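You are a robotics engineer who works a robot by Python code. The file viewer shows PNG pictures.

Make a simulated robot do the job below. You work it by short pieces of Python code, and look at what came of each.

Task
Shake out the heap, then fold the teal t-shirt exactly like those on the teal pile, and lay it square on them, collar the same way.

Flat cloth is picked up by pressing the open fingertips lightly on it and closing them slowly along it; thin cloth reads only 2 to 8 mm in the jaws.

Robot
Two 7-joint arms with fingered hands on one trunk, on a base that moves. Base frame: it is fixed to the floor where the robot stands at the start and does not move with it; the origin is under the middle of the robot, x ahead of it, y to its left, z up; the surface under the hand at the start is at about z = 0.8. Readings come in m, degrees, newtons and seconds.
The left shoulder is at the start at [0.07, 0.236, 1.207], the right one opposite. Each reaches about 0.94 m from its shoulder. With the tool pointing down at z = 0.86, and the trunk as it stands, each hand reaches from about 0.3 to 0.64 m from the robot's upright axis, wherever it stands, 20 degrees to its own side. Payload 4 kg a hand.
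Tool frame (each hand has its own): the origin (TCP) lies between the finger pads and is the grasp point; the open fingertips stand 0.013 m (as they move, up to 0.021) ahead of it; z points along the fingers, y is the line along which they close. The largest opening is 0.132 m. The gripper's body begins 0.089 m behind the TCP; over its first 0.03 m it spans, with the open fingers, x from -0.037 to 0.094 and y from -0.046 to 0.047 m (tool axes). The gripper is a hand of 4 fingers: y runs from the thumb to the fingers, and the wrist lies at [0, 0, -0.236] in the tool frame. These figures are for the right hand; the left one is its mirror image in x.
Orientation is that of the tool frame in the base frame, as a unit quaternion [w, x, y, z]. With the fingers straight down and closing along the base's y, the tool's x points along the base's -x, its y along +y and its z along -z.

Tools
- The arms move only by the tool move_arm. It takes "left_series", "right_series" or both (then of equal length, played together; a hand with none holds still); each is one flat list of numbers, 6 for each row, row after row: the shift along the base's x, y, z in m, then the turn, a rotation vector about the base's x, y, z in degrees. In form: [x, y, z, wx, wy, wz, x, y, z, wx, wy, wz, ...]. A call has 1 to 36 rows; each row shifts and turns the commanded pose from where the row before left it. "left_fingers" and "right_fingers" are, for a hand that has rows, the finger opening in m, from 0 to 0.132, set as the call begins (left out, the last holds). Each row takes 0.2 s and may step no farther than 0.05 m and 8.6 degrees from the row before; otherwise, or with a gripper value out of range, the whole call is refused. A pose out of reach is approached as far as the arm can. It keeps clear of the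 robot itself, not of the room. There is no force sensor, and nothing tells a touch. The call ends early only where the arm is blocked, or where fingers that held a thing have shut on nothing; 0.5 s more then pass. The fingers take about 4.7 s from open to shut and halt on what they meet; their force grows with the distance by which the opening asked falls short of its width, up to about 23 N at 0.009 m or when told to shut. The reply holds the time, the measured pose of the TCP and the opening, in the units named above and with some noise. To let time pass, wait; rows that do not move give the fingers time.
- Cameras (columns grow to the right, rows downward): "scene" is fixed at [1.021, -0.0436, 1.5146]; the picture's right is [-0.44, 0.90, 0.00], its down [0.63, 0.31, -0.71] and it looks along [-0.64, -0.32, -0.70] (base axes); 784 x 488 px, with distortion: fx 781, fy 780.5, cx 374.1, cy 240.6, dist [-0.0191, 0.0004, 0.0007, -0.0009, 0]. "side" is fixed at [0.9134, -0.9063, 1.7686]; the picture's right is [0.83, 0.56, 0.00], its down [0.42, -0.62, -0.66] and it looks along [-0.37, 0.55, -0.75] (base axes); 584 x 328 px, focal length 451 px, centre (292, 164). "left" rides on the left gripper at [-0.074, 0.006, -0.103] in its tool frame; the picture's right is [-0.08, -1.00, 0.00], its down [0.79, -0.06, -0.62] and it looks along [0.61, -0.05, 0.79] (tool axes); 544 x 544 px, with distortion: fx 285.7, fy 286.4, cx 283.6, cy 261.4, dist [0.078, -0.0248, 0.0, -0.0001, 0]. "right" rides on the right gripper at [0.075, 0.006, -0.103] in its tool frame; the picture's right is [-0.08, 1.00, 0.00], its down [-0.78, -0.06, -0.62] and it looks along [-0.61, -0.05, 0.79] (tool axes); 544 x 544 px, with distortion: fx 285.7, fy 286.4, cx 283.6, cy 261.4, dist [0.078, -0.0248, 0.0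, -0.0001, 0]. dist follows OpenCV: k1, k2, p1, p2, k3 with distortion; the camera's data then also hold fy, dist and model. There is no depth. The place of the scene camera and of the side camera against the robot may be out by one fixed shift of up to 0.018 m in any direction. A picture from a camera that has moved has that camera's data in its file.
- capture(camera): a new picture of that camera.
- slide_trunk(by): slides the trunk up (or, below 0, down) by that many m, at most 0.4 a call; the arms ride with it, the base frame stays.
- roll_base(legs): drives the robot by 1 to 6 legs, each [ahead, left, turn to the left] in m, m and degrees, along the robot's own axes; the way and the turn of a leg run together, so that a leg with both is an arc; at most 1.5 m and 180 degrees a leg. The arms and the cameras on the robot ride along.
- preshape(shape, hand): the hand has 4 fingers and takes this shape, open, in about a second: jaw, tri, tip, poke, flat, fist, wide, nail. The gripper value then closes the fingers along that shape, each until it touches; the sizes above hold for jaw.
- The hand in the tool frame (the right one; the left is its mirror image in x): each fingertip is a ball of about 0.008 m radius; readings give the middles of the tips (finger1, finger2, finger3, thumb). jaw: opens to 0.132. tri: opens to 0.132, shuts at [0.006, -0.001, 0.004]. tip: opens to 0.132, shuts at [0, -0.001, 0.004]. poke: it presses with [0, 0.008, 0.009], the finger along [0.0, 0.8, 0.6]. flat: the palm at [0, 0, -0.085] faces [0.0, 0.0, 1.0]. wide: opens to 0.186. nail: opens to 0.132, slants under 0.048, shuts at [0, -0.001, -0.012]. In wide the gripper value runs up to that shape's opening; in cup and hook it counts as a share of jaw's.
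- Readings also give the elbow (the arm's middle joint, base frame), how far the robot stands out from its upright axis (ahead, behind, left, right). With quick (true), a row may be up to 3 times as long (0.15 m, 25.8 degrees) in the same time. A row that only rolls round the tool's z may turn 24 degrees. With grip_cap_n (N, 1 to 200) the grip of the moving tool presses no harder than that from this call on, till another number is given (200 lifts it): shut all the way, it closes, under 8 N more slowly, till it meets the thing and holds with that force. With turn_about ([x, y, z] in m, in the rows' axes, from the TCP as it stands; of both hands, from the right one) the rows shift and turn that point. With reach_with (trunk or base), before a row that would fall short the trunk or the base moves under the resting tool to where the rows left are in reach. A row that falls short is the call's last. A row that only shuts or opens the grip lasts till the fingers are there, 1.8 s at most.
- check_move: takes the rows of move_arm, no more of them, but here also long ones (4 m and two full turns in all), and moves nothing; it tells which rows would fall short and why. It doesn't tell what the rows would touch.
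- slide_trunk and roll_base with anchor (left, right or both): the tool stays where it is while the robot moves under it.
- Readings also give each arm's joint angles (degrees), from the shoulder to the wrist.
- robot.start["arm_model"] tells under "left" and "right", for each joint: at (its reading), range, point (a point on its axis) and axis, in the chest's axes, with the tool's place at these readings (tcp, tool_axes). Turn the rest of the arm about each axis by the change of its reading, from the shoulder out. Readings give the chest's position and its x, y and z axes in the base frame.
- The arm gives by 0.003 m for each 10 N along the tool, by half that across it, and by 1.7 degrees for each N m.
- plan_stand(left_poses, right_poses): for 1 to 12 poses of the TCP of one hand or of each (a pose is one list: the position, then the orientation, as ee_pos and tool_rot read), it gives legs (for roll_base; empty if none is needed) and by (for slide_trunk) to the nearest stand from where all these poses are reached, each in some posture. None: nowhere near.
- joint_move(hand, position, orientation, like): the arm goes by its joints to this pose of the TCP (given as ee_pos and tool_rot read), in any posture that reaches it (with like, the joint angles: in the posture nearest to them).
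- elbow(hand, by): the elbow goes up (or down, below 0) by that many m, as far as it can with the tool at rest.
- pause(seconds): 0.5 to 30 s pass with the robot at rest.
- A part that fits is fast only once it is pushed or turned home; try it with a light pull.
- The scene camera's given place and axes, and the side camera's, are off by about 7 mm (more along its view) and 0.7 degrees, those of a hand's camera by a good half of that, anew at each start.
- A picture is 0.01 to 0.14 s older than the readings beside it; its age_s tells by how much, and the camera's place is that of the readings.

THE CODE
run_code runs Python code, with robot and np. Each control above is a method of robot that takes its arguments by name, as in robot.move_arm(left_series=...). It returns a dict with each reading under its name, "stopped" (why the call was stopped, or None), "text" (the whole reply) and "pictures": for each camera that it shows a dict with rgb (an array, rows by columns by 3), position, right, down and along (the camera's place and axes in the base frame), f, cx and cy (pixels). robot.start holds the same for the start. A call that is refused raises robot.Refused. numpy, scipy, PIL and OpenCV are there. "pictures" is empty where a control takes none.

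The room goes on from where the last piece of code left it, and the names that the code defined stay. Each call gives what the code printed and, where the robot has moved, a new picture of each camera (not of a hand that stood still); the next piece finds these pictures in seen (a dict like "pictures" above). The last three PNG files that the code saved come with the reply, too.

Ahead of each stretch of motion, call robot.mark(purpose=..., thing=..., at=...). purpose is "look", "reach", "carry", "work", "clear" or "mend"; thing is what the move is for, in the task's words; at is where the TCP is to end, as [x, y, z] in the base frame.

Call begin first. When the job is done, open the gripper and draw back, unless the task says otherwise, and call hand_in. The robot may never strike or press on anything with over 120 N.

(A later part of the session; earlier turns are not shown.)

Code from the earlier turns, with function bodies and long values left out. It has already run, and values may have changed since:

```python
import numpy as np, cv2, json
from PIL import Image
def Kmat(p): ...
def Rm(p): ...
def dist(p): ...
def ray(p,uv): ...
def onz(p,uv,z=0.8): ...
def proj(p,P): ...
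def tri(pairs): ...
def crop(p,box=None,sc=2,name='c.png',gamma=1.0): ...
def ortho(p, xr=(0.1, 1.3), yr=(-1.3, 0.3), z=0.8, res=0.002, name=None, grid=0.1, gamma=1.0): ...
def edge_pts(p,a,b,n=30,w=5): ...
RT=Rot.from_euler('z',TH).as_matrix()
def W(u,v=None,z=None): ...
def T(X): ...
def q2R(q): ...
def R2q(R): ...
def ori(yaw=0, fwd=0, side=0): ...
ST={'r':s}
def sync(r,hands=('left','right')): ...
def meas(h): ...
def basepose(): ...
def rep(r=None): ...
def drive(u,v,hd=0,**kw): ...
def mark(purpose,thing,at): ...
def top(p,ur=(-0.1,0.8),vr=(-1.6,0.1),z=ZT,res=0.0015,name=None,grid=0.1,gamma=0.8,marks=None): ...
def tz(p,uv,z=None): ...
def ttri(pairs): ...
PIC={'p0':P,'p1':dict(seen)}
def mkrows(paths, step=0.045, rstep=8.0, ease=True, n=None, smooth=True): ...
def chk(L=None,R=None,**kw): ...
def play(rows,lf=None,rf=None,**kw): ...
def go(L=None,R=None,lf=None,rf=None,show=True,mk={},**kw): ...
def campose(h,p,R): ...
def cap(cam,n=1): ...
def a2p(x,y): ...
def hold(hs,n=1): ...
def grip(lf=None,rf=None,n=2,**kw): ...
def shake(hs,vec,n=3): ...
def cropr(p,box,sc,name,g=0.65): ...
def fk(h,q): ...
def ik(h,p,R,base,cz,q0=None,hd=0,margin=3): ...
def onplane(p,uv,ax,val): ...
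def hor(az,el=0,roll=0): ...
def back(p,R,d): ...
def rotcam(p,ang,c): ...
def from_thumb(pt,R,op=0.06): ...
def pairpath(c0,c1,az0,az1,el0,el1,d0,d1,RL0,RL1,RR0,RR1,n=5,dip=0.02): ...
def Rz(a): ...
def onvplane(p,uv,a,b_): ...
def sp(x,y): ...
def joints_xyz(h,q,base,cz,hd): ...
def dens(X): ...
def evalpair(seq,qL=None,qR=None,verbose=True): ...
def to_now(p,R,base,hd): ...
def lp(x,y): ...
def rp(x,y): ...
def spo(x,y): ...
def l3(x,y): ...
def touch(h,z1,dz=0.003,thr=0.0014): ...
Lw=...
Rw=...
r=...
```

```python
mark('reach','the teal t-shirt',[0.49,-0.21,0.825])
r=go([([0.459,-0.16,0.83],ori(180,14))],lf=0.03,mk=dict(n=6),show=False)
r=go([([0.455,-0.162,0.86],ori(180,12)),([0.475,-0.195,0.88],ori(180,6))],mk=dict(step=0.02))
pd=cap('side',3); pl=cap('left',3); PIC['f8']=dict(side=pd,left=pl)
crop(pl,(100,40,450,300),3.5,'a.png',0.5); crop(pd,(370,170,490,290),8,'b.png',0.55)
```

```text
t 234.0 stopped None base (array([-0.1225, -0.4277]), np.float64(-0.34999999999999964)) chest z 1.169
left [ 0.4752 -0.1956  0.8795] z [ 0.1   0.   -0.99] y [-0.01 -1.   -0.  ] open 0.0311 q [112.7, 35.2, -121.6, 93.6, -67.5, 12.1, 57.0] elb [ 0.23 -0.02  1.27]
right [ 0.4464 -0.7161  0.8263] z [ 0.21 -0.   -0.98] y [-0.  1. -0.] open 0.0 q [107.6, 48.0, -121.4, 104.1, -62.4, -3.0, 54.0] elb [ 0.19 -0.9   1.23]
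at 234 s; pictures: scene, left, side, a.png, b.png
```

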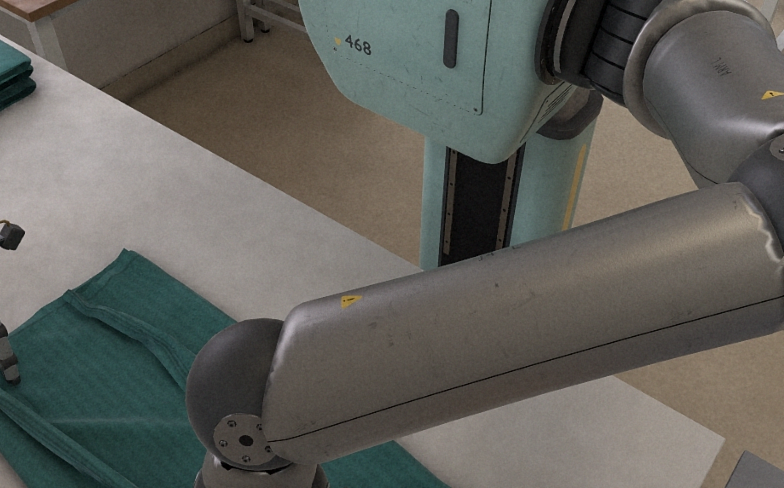

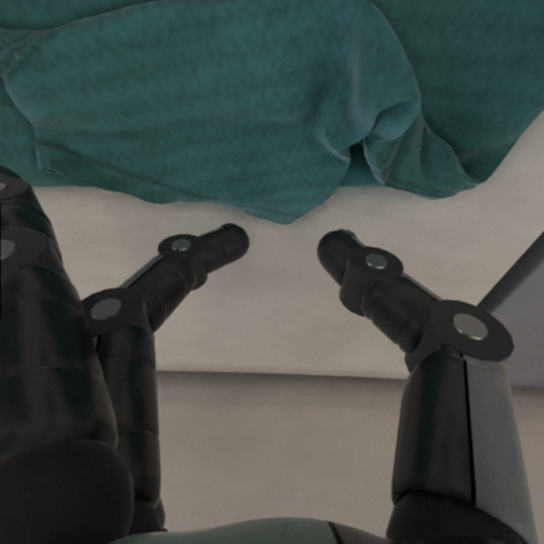

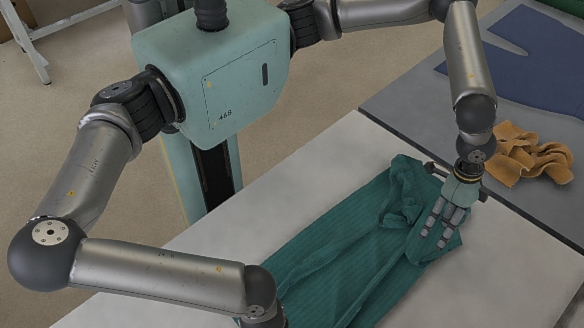

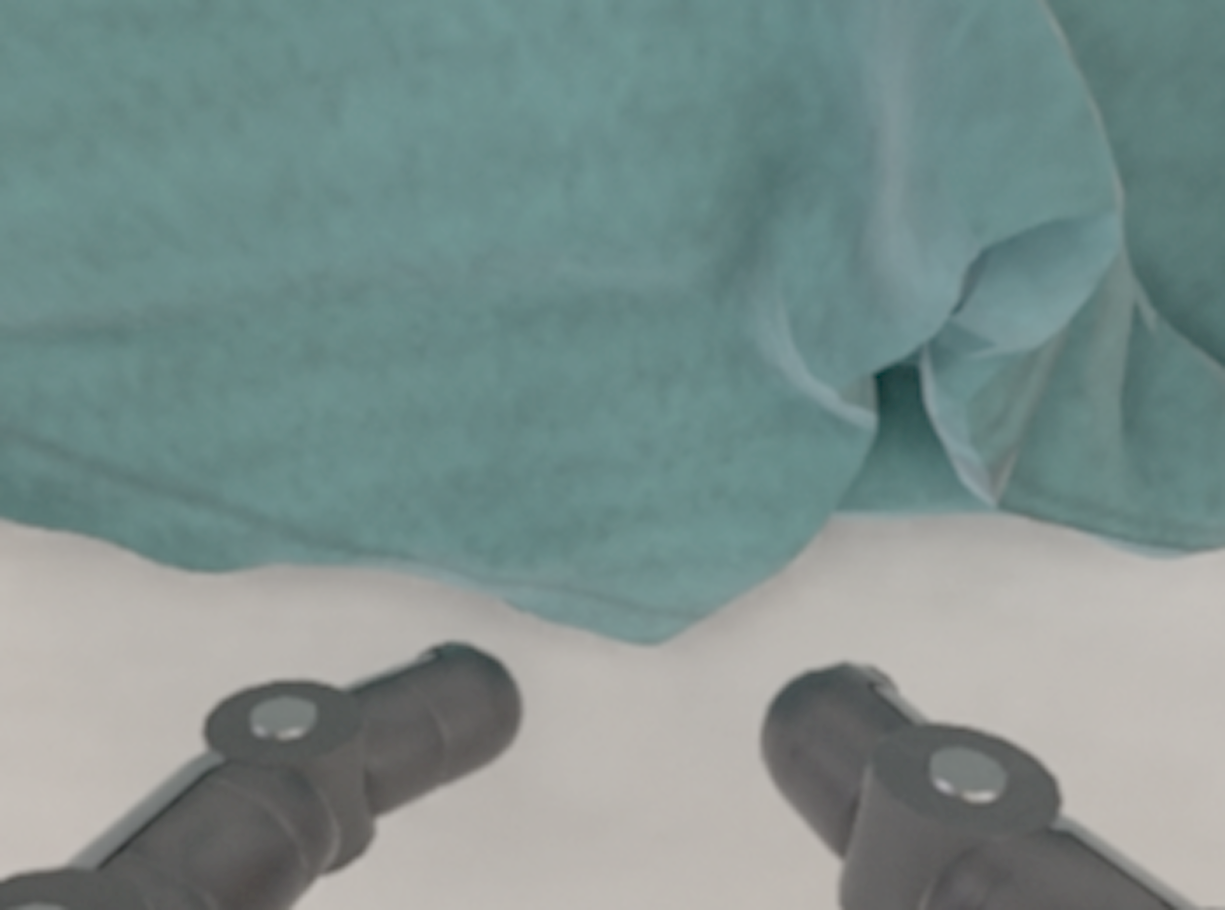

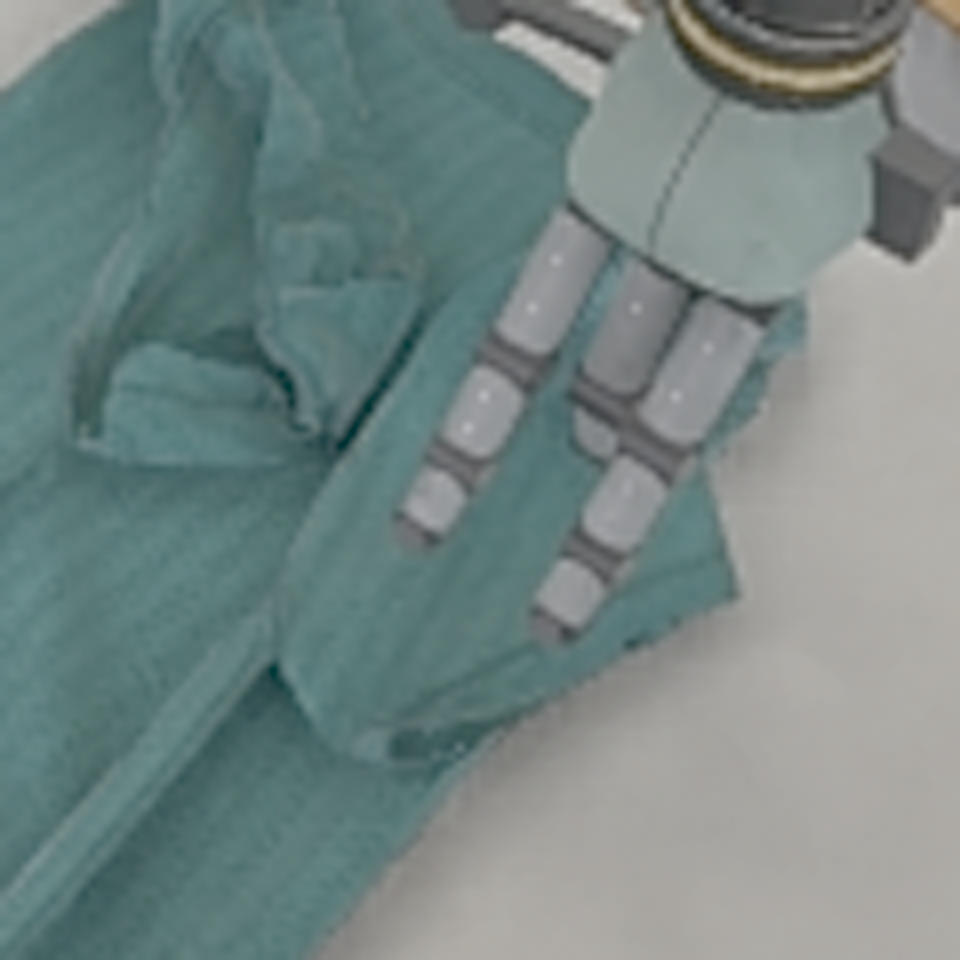

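```python
print('far cuff corner',ttri([(pl,(100+655/3.5,40+645/3.5)),({**pd,'position':pd['position']+RT@np.array([0.007,-0.010,0])},(370+740/8,170+597/8))]))
mark('reach','the teal t-shirt',[0.34,-0.19,0.83])
r=go([([0.32,-0.18,0.905],ori(180,0))],lf=0.035,mk=dict(step=0.035))
pl=cap('left',4); PIC['f9']=dict(left=pl,side=cap('side',4))
crop(pl,(100,0,480,300),3.3,'a.png',0.5)
```

```text
far cuff corner (array([ 0.5151, -0.1907,  0.8054]), array([0.0008, 0.0008]))
t 235.8 stopped None base (array([-0.1225, -0.4277]), np.float64(-0.34999999999999964)) chest z 1.1686
left [ 0.3197 -0.1801  0.9045] z [ 0.  0. -1.] y [-0.01 -1.   -0.  ] open 0.0363 q [122.5, 49.2, -121.4, 124.1, -73.8, 13.4, 70.9] elb [0.17 0.05 1.29]
right [ 0.4461 -0.716   0.826 ] z [ 0.21 -0.   -0.98] y [-0.  1. -0.] open 0.0 q [107.5, 47.9, -121.4, 103.9, -62.4, -2.9, 54.0] elb [ 0.19 -0.9   1.23]
at 236 s; pictures: scene, left, side, a.png
```

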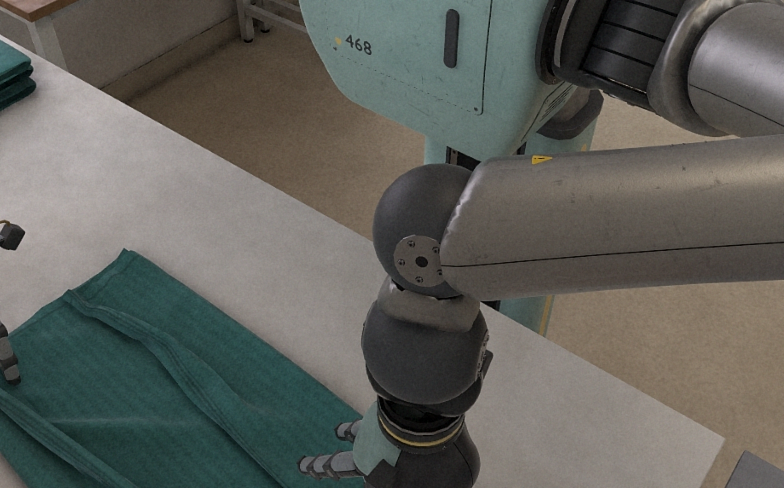

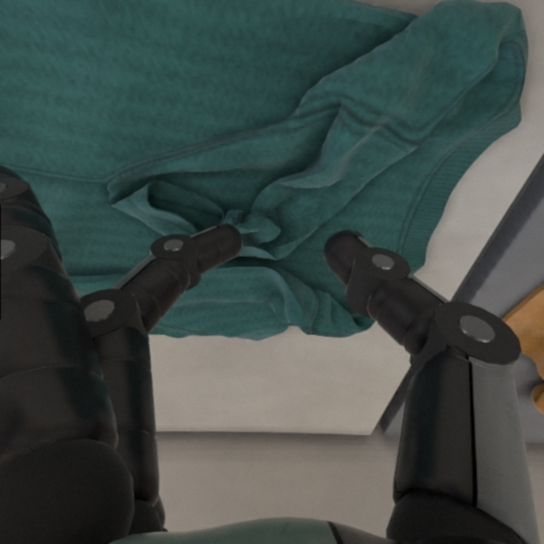

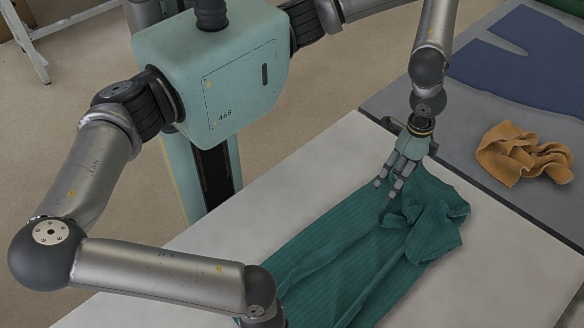

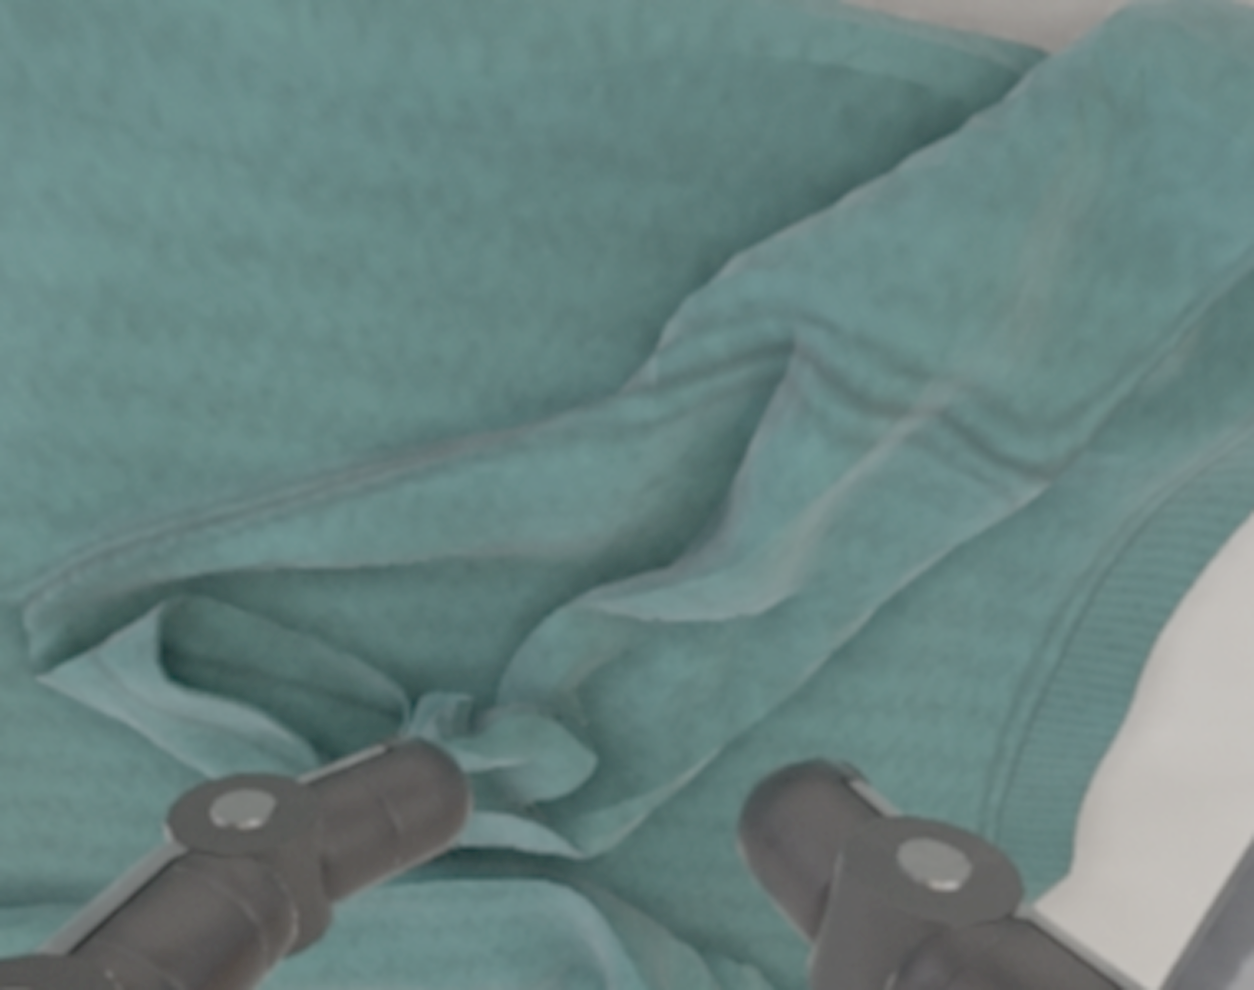

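```python
def corr(p,d=(0.007,-0.010,0)): return {**p,'position':p['position']+RT@np.array(d)}
def l9(x,y): return (100+x/3.3,y/3.3)
s8=corr(PIC['f8']['side'])
def s8p(x,y): return (370+x/8,170+y/8)
print(ttri([(pl,l9(585,855)),(s8,s8p(420,280))]),ttri([(pl,l9(585,600)),(s8,s8p(275,228))]),ttri([(pl,l9(595,762)),(s8,s8p(283,292))]),ttri([(pl,l9(40,680)),(s8,s8p(85,445))]))
top(pl,(0.18,0.52),(-0.36,-0.02),0.818,0.0004,'a.png',0.05,0.5)
```

```text
(array([ 0.3828, -0.1803,  0.8297]), array([0.0003, 0.0003])) (array([ 0.3302, -0.1826,  0.8087]), array([0.0013, 0.0013])) (array([ 0.3562, -0.1897,  0.8132]), array([0.0143, 0.0143])) (array([ 0.3476, -0.2998,  0.8211]), array([0.0038, 0.0038]))
at 236 s; pictures: a.png
```

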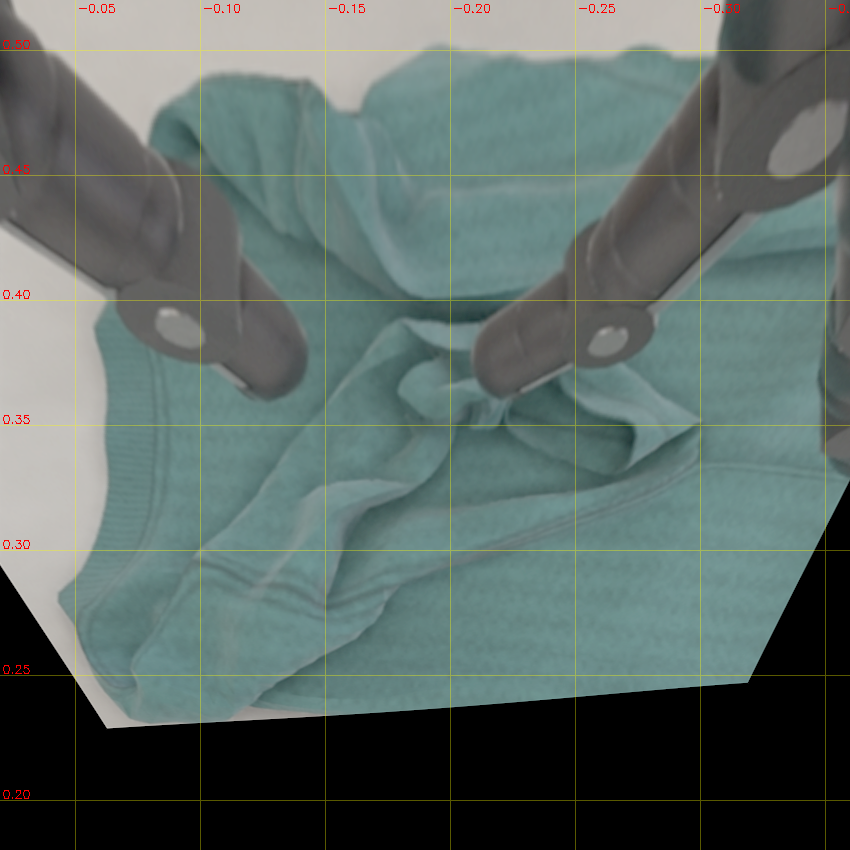

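```python
rep()
```

```text
t 235.8 stopped None base (array([-0.1225, -0.4277]), np.float64(-0.34999999999999964)) chest z 1.1686
left [ 0.3197 -0.1801  0.9045] z [ 0.  0. -1.] y [-0.01 -1.   -0.  ] open 0.0363 q [122.5, 49.2, -121.4, 124.1, -73.8, 13.4, 70.9] elb [0.17 0.05 1.29]
right [ 0.4461 -0.716   0.826 ] z [ 0.21 -0.   -0.98] y [-0.  1. -0.] open 0.0 q [107.5, 47.9, -121.4, 103.9, -62.4, -2.9, 54.0] elb [ 0.19 -0.9   1.23]
at 236 s; pictures: none, as the robot has not moved
```

```python
ps=cap('scene',4); pd=cap('side',4); pl=cap('left',3); pr=cap('right',3)
a=top(corr(ps),ur=(0.05,0.7),vr=(-0.85,0.05),z=0.808,res=0.001,grid=0.1,gamma=0.7)
b=top(corr(pd),ur=(0.05,0.7),vr=(-0.85,0.05),z=0.808,res=0.001,grid=0.1,gamma=0.7)
Image.fromarray(np.vstack([a,b])).save('a.png')
crop(pl,None,2,'b.png',0.7)
crop(ps,None,2,'c.png',0.7)
```

```text
at 236 s; pictures: a.png, b.png, c.png
```

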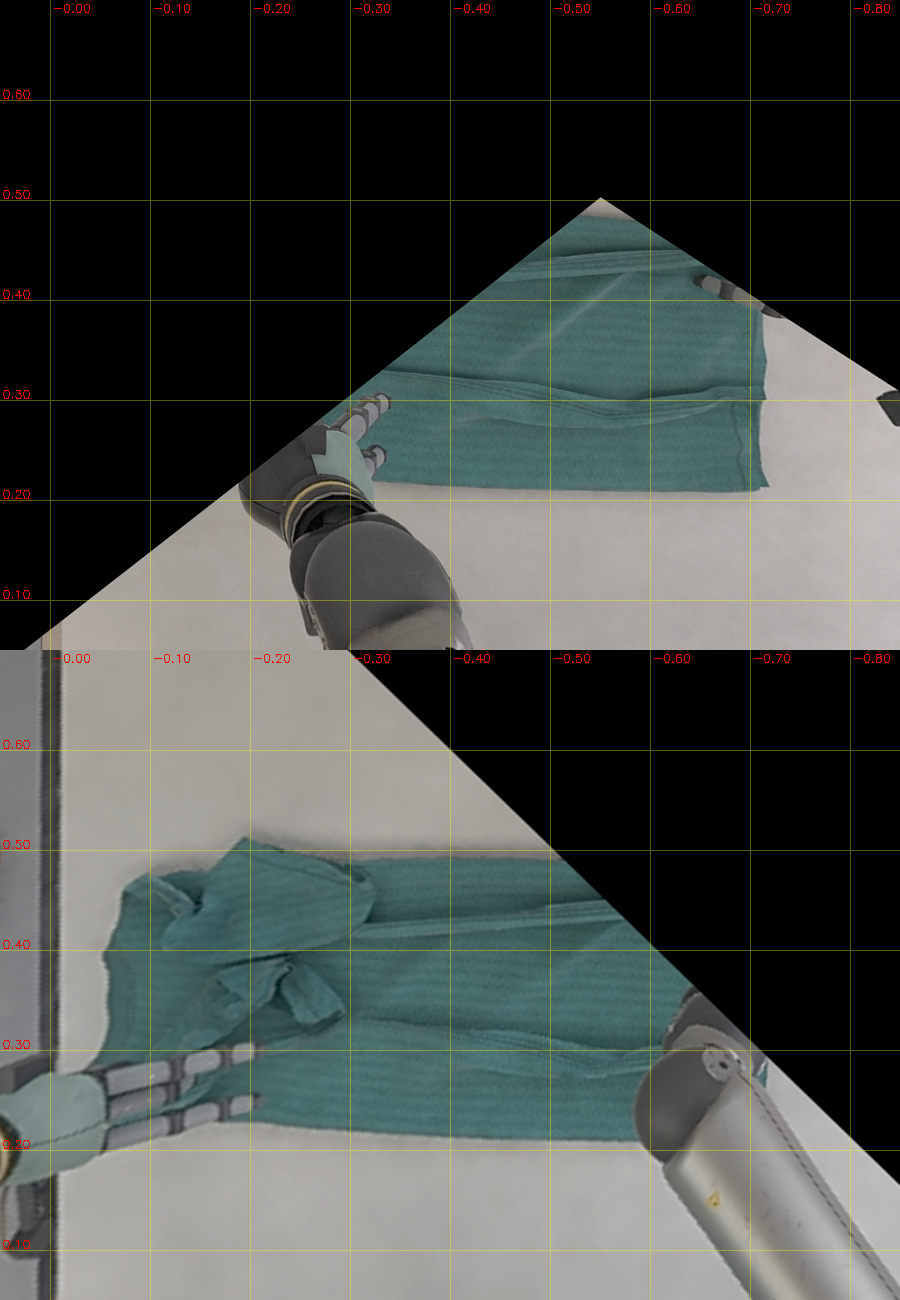

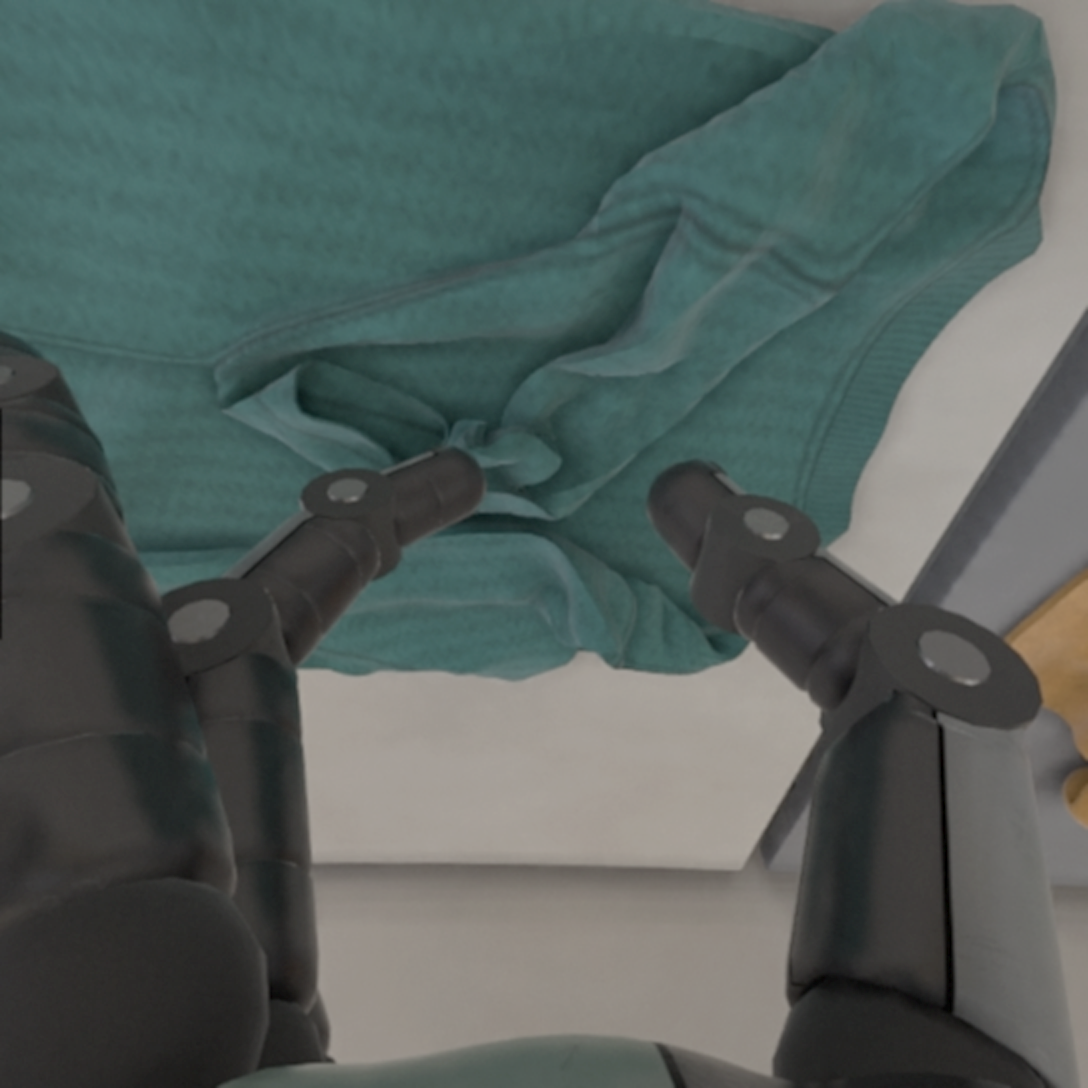

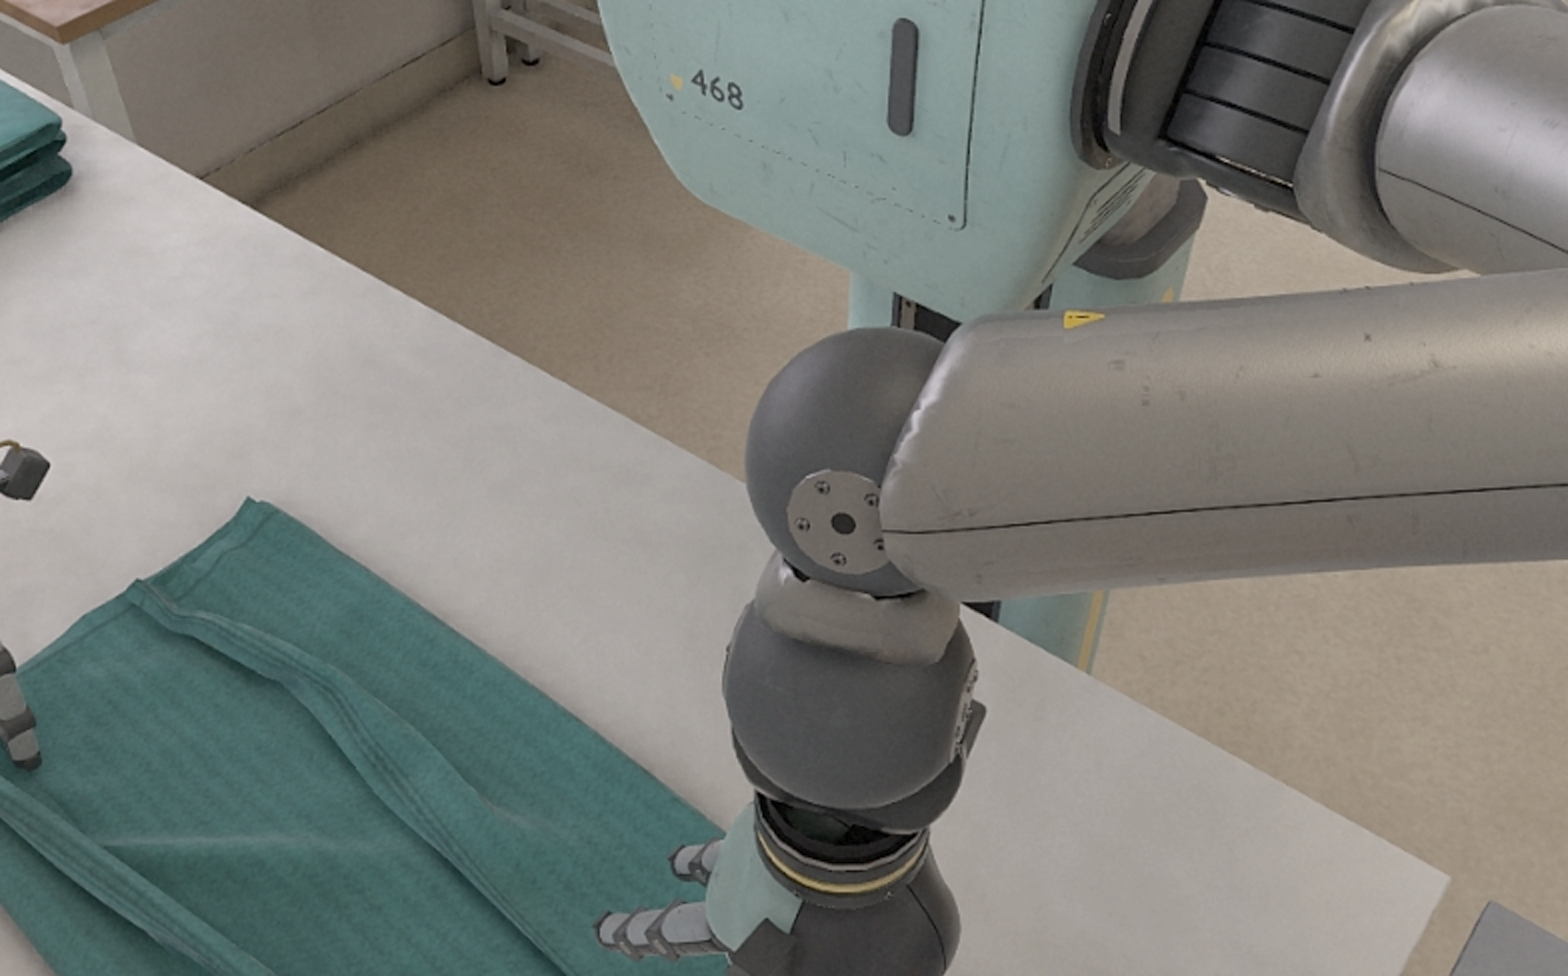

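```python
a=top(pl,ur=(0.18,0.56),vr=(-0.40,0.0),z=0.815,res=0.0005,grid=0.05,gamma=0.6)
b=top(corr(pd),ur=(0.18,0.56),vr=(-0.40,0.0),z=0.815,res=0.0005,grid=0.05,gamma=0.6)
Image.fromarray(np.hstack([a,b])).save('a.png')
crop(pr,None,2,'b.png',0.7)
print(PIC.keys())
```

```text
dict_keys(['p0', 'p1', 'p2', 'h1', 'h2', 'h3', 'h4', 'h5', 'h6a', 'h6', 's1', 's2', 'f1', 'f2', 'f3', 'f4', 'f5', 'f6', 'f7', 'f8', 'f9'])
at 236 s; pictures: a.png, b.png
```

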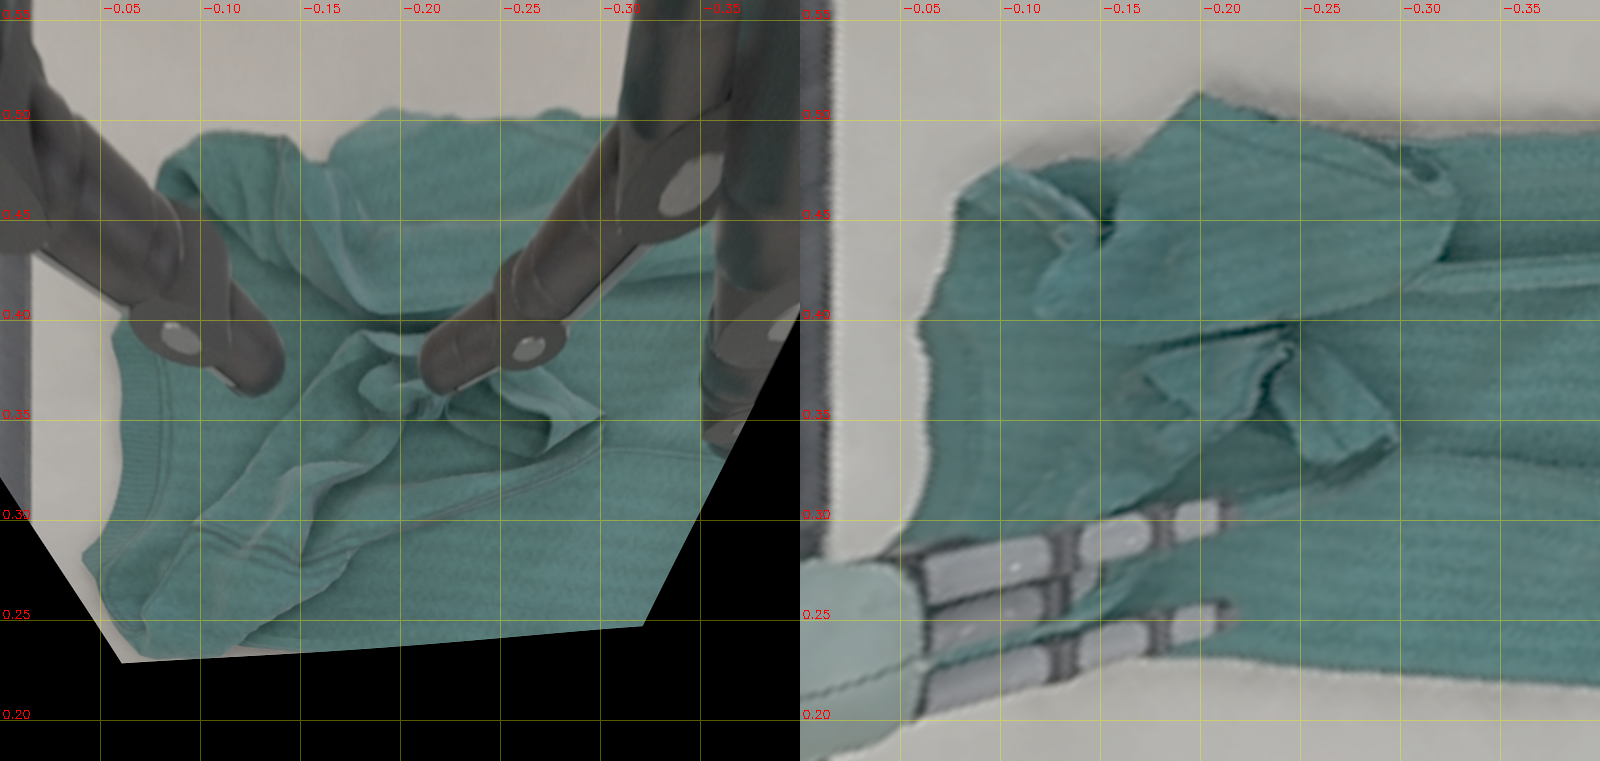

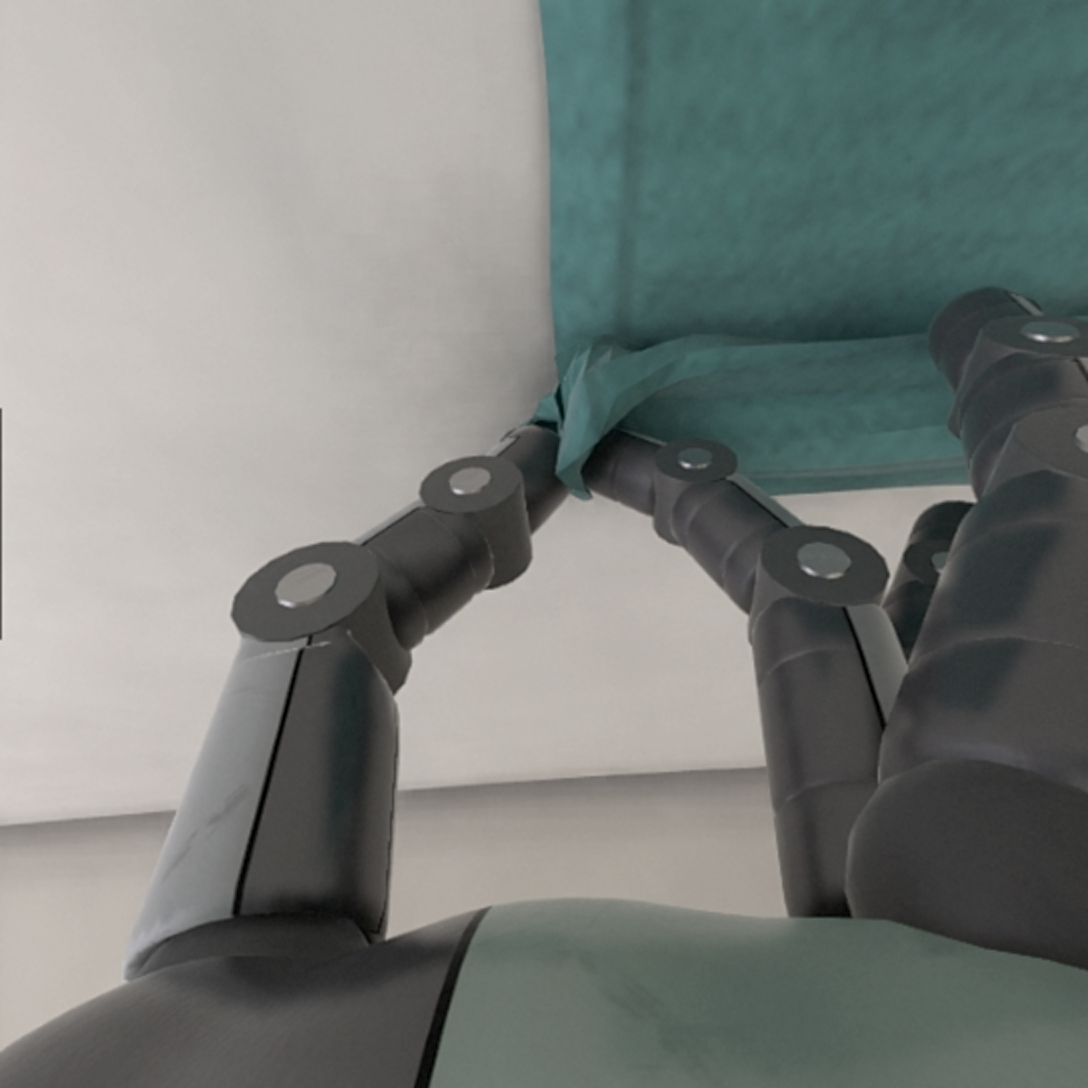

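```python
pd8=cap('side',12)
c=proj(corr(pd8),W(np.array([[0.36,-0.2,0.82]])))[0]; print(c)
x,y=int(c[0]),int(c[1])
crop(pd8,(x-55,y-45,x+55,y+45),9,'a.png',0.6)
cropr(pl,(80,130,340,300),5,'b.png',0.6)
for k in ['f8','f9']: print(k,type(PIC[k]), PIC[k].keys() if isinstance(PIC[k],dict) else len(PIC[k]))
```

```text
[410.0337 206.3172]
f8 <class 'dict'> dict_keys(['side', 'left'])
f9 <class 'dict'> dict_keys(['left', 'side'])
at 236 s; pictures: a.png, b.png
```

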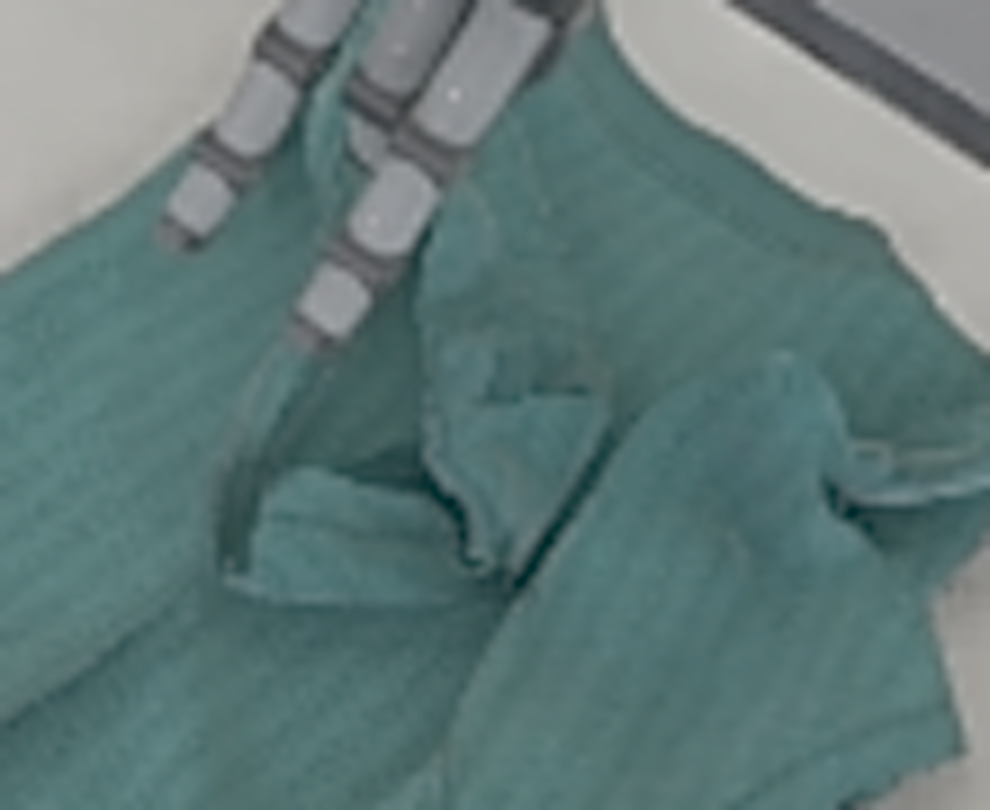

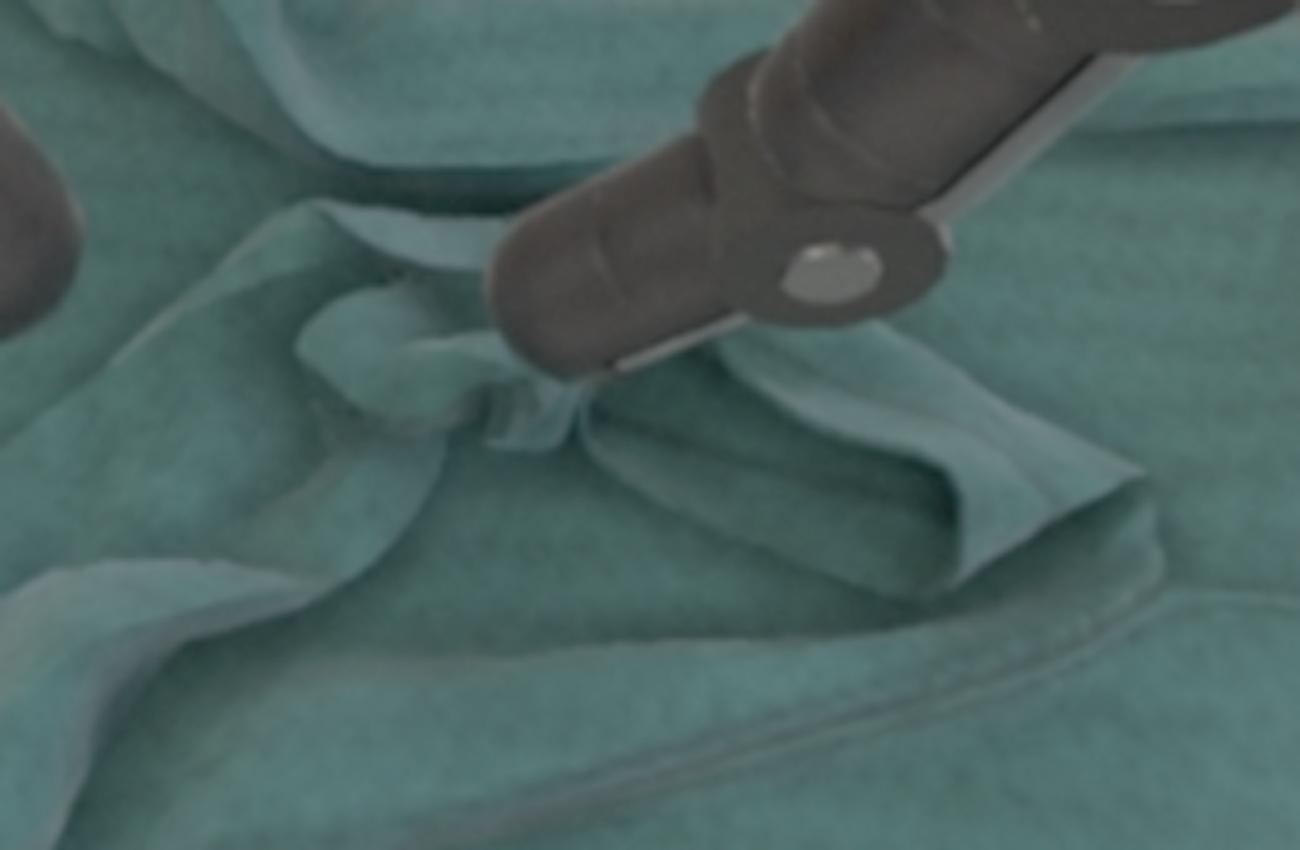

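```python
for k in ['p0','p1','p2']:
    v=PIC[k]; print(k, list(v.keys()) if isinstance(v,dict) else type(v))
ims=[]
for k in ['p0','p1','p2']:
    v=PIC[k]
    p=v if 'rgb' in v else v.get('right',None) or list(v.values())[0]
    print(T(p['position']),p['rgb'].shape)
    crop(p,None,2,k+'.png',0.65)
```

```text
p0 ['scene', 'right', 'left', 'side']
p1 ['scene', 'right', 'left', 'side']
p2 ['scene', 'right', 'left', 'side']
[-0.0176 -0.5552  1.1539] (544, 544, 3)
[-0.0383 -1.0118  1.1536] (544, 544, 3)
[ 0.1982 -0.8936  1.036 ] (544, 544, 3)
at 236 s; pictures: p0.png, p1.png, p2.png
```

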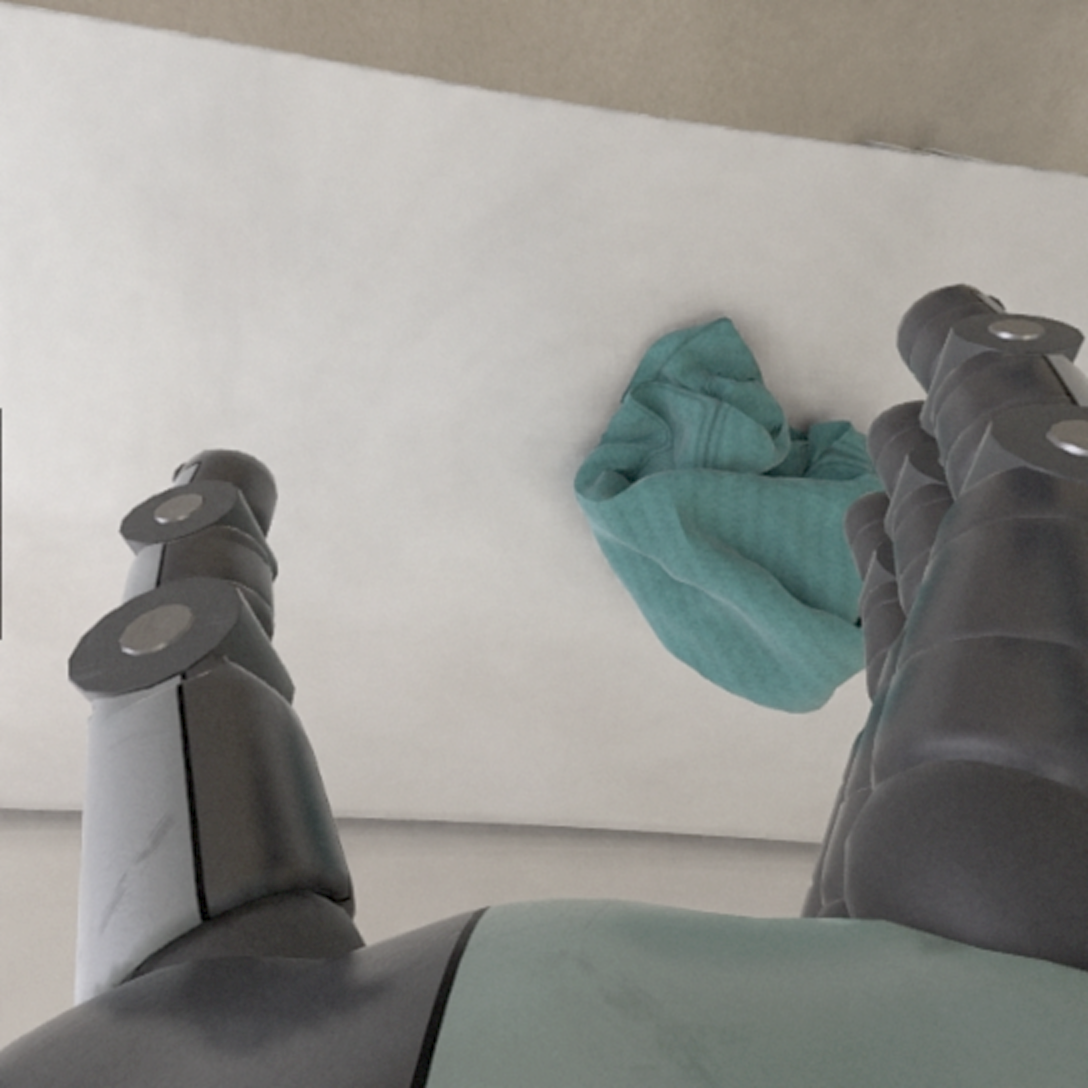

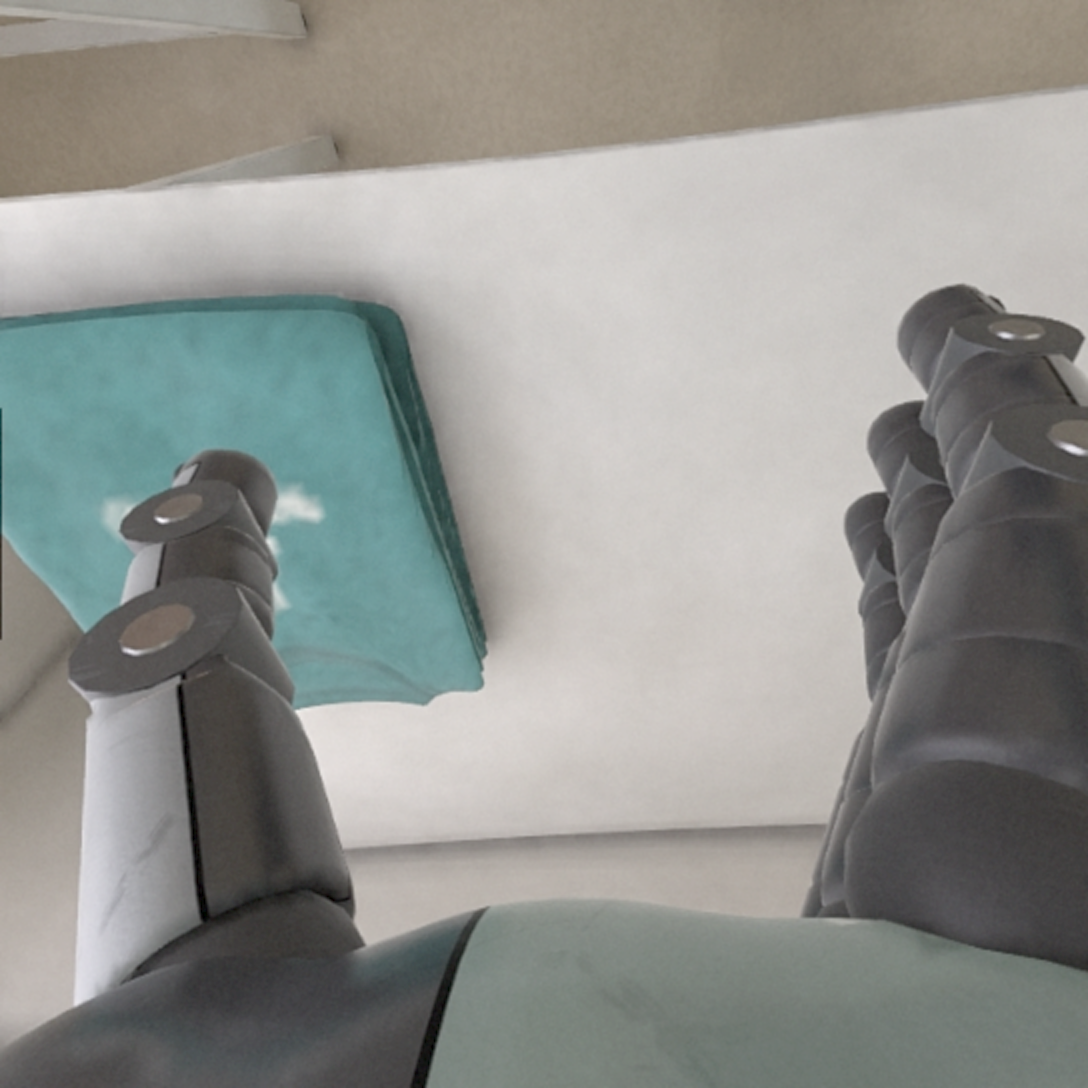

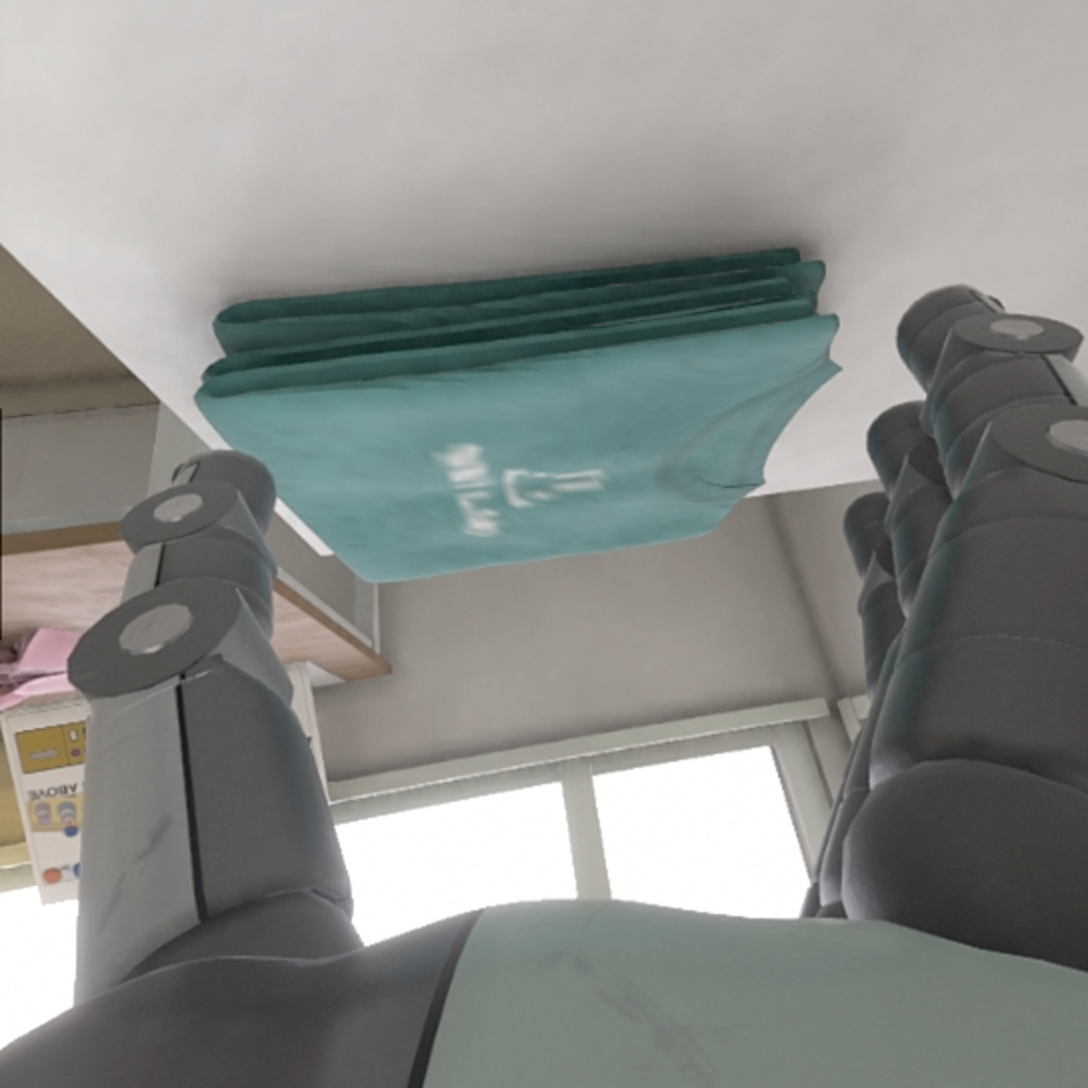

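```python
p=PIC['p2']['right']
print(tz(p,np.array([[838,318],[840,368],[765,485],[715,533],[198,392],[368,581]])/2,0.85))
p=PIC['p1']['right']
print(tz(p,np.array([[482,688],[428,705],[360,318]])/2,0.85))
print({k:v for k,v in ST['r'].items() if 'out' in k or 'stand' in k})
Lw=[([0.372,-0.205,0.87],ori(180)),([0.372,-0.205,0.825],ori(180)),([0.34,-0.205,0.90],ori(180,-5)),([0.25,-0.2,0.93],ori(180,-15)),([0.16,-0.195,0.88],ori(180,-25)),([0.125,-0.19,0.83],ori(180,-30))]
chk(L=Lw)
```

```text
[[ 0.3637 -1.1097  0.85  ]
 [ 0.3841 -1.1498  0.85  ]
 [ 0.391  -1.289   0.85  ]
 [ 0.3754 -1.3795  0.85  ]
 [ 0.0599 -1.1187  0.85  ]
 [ 0.057  -1.3907  0.85  ]]
[[ 0.3625 -1.1165  0.85  ]
 [ 0.3813 -1.1669  0.85  ]
 [ 0.0515 -1.1262  0.85  ]]
{"left joints allow a turn about the tool's z of": [240.0, -100.0], 'stands out': [0.61, 0.29, 0.56, 0.56]}
13 rows: every row is in reach
left fingertips at the last pose, as now bent (base frame): [[0.522, -0.209, 0.847], [0.551, -0.143, 0.826], [0.562, -0.22, 0.825], [0.563, -0.092, 0.827]]
at 236 s; pictures: scene, side
```

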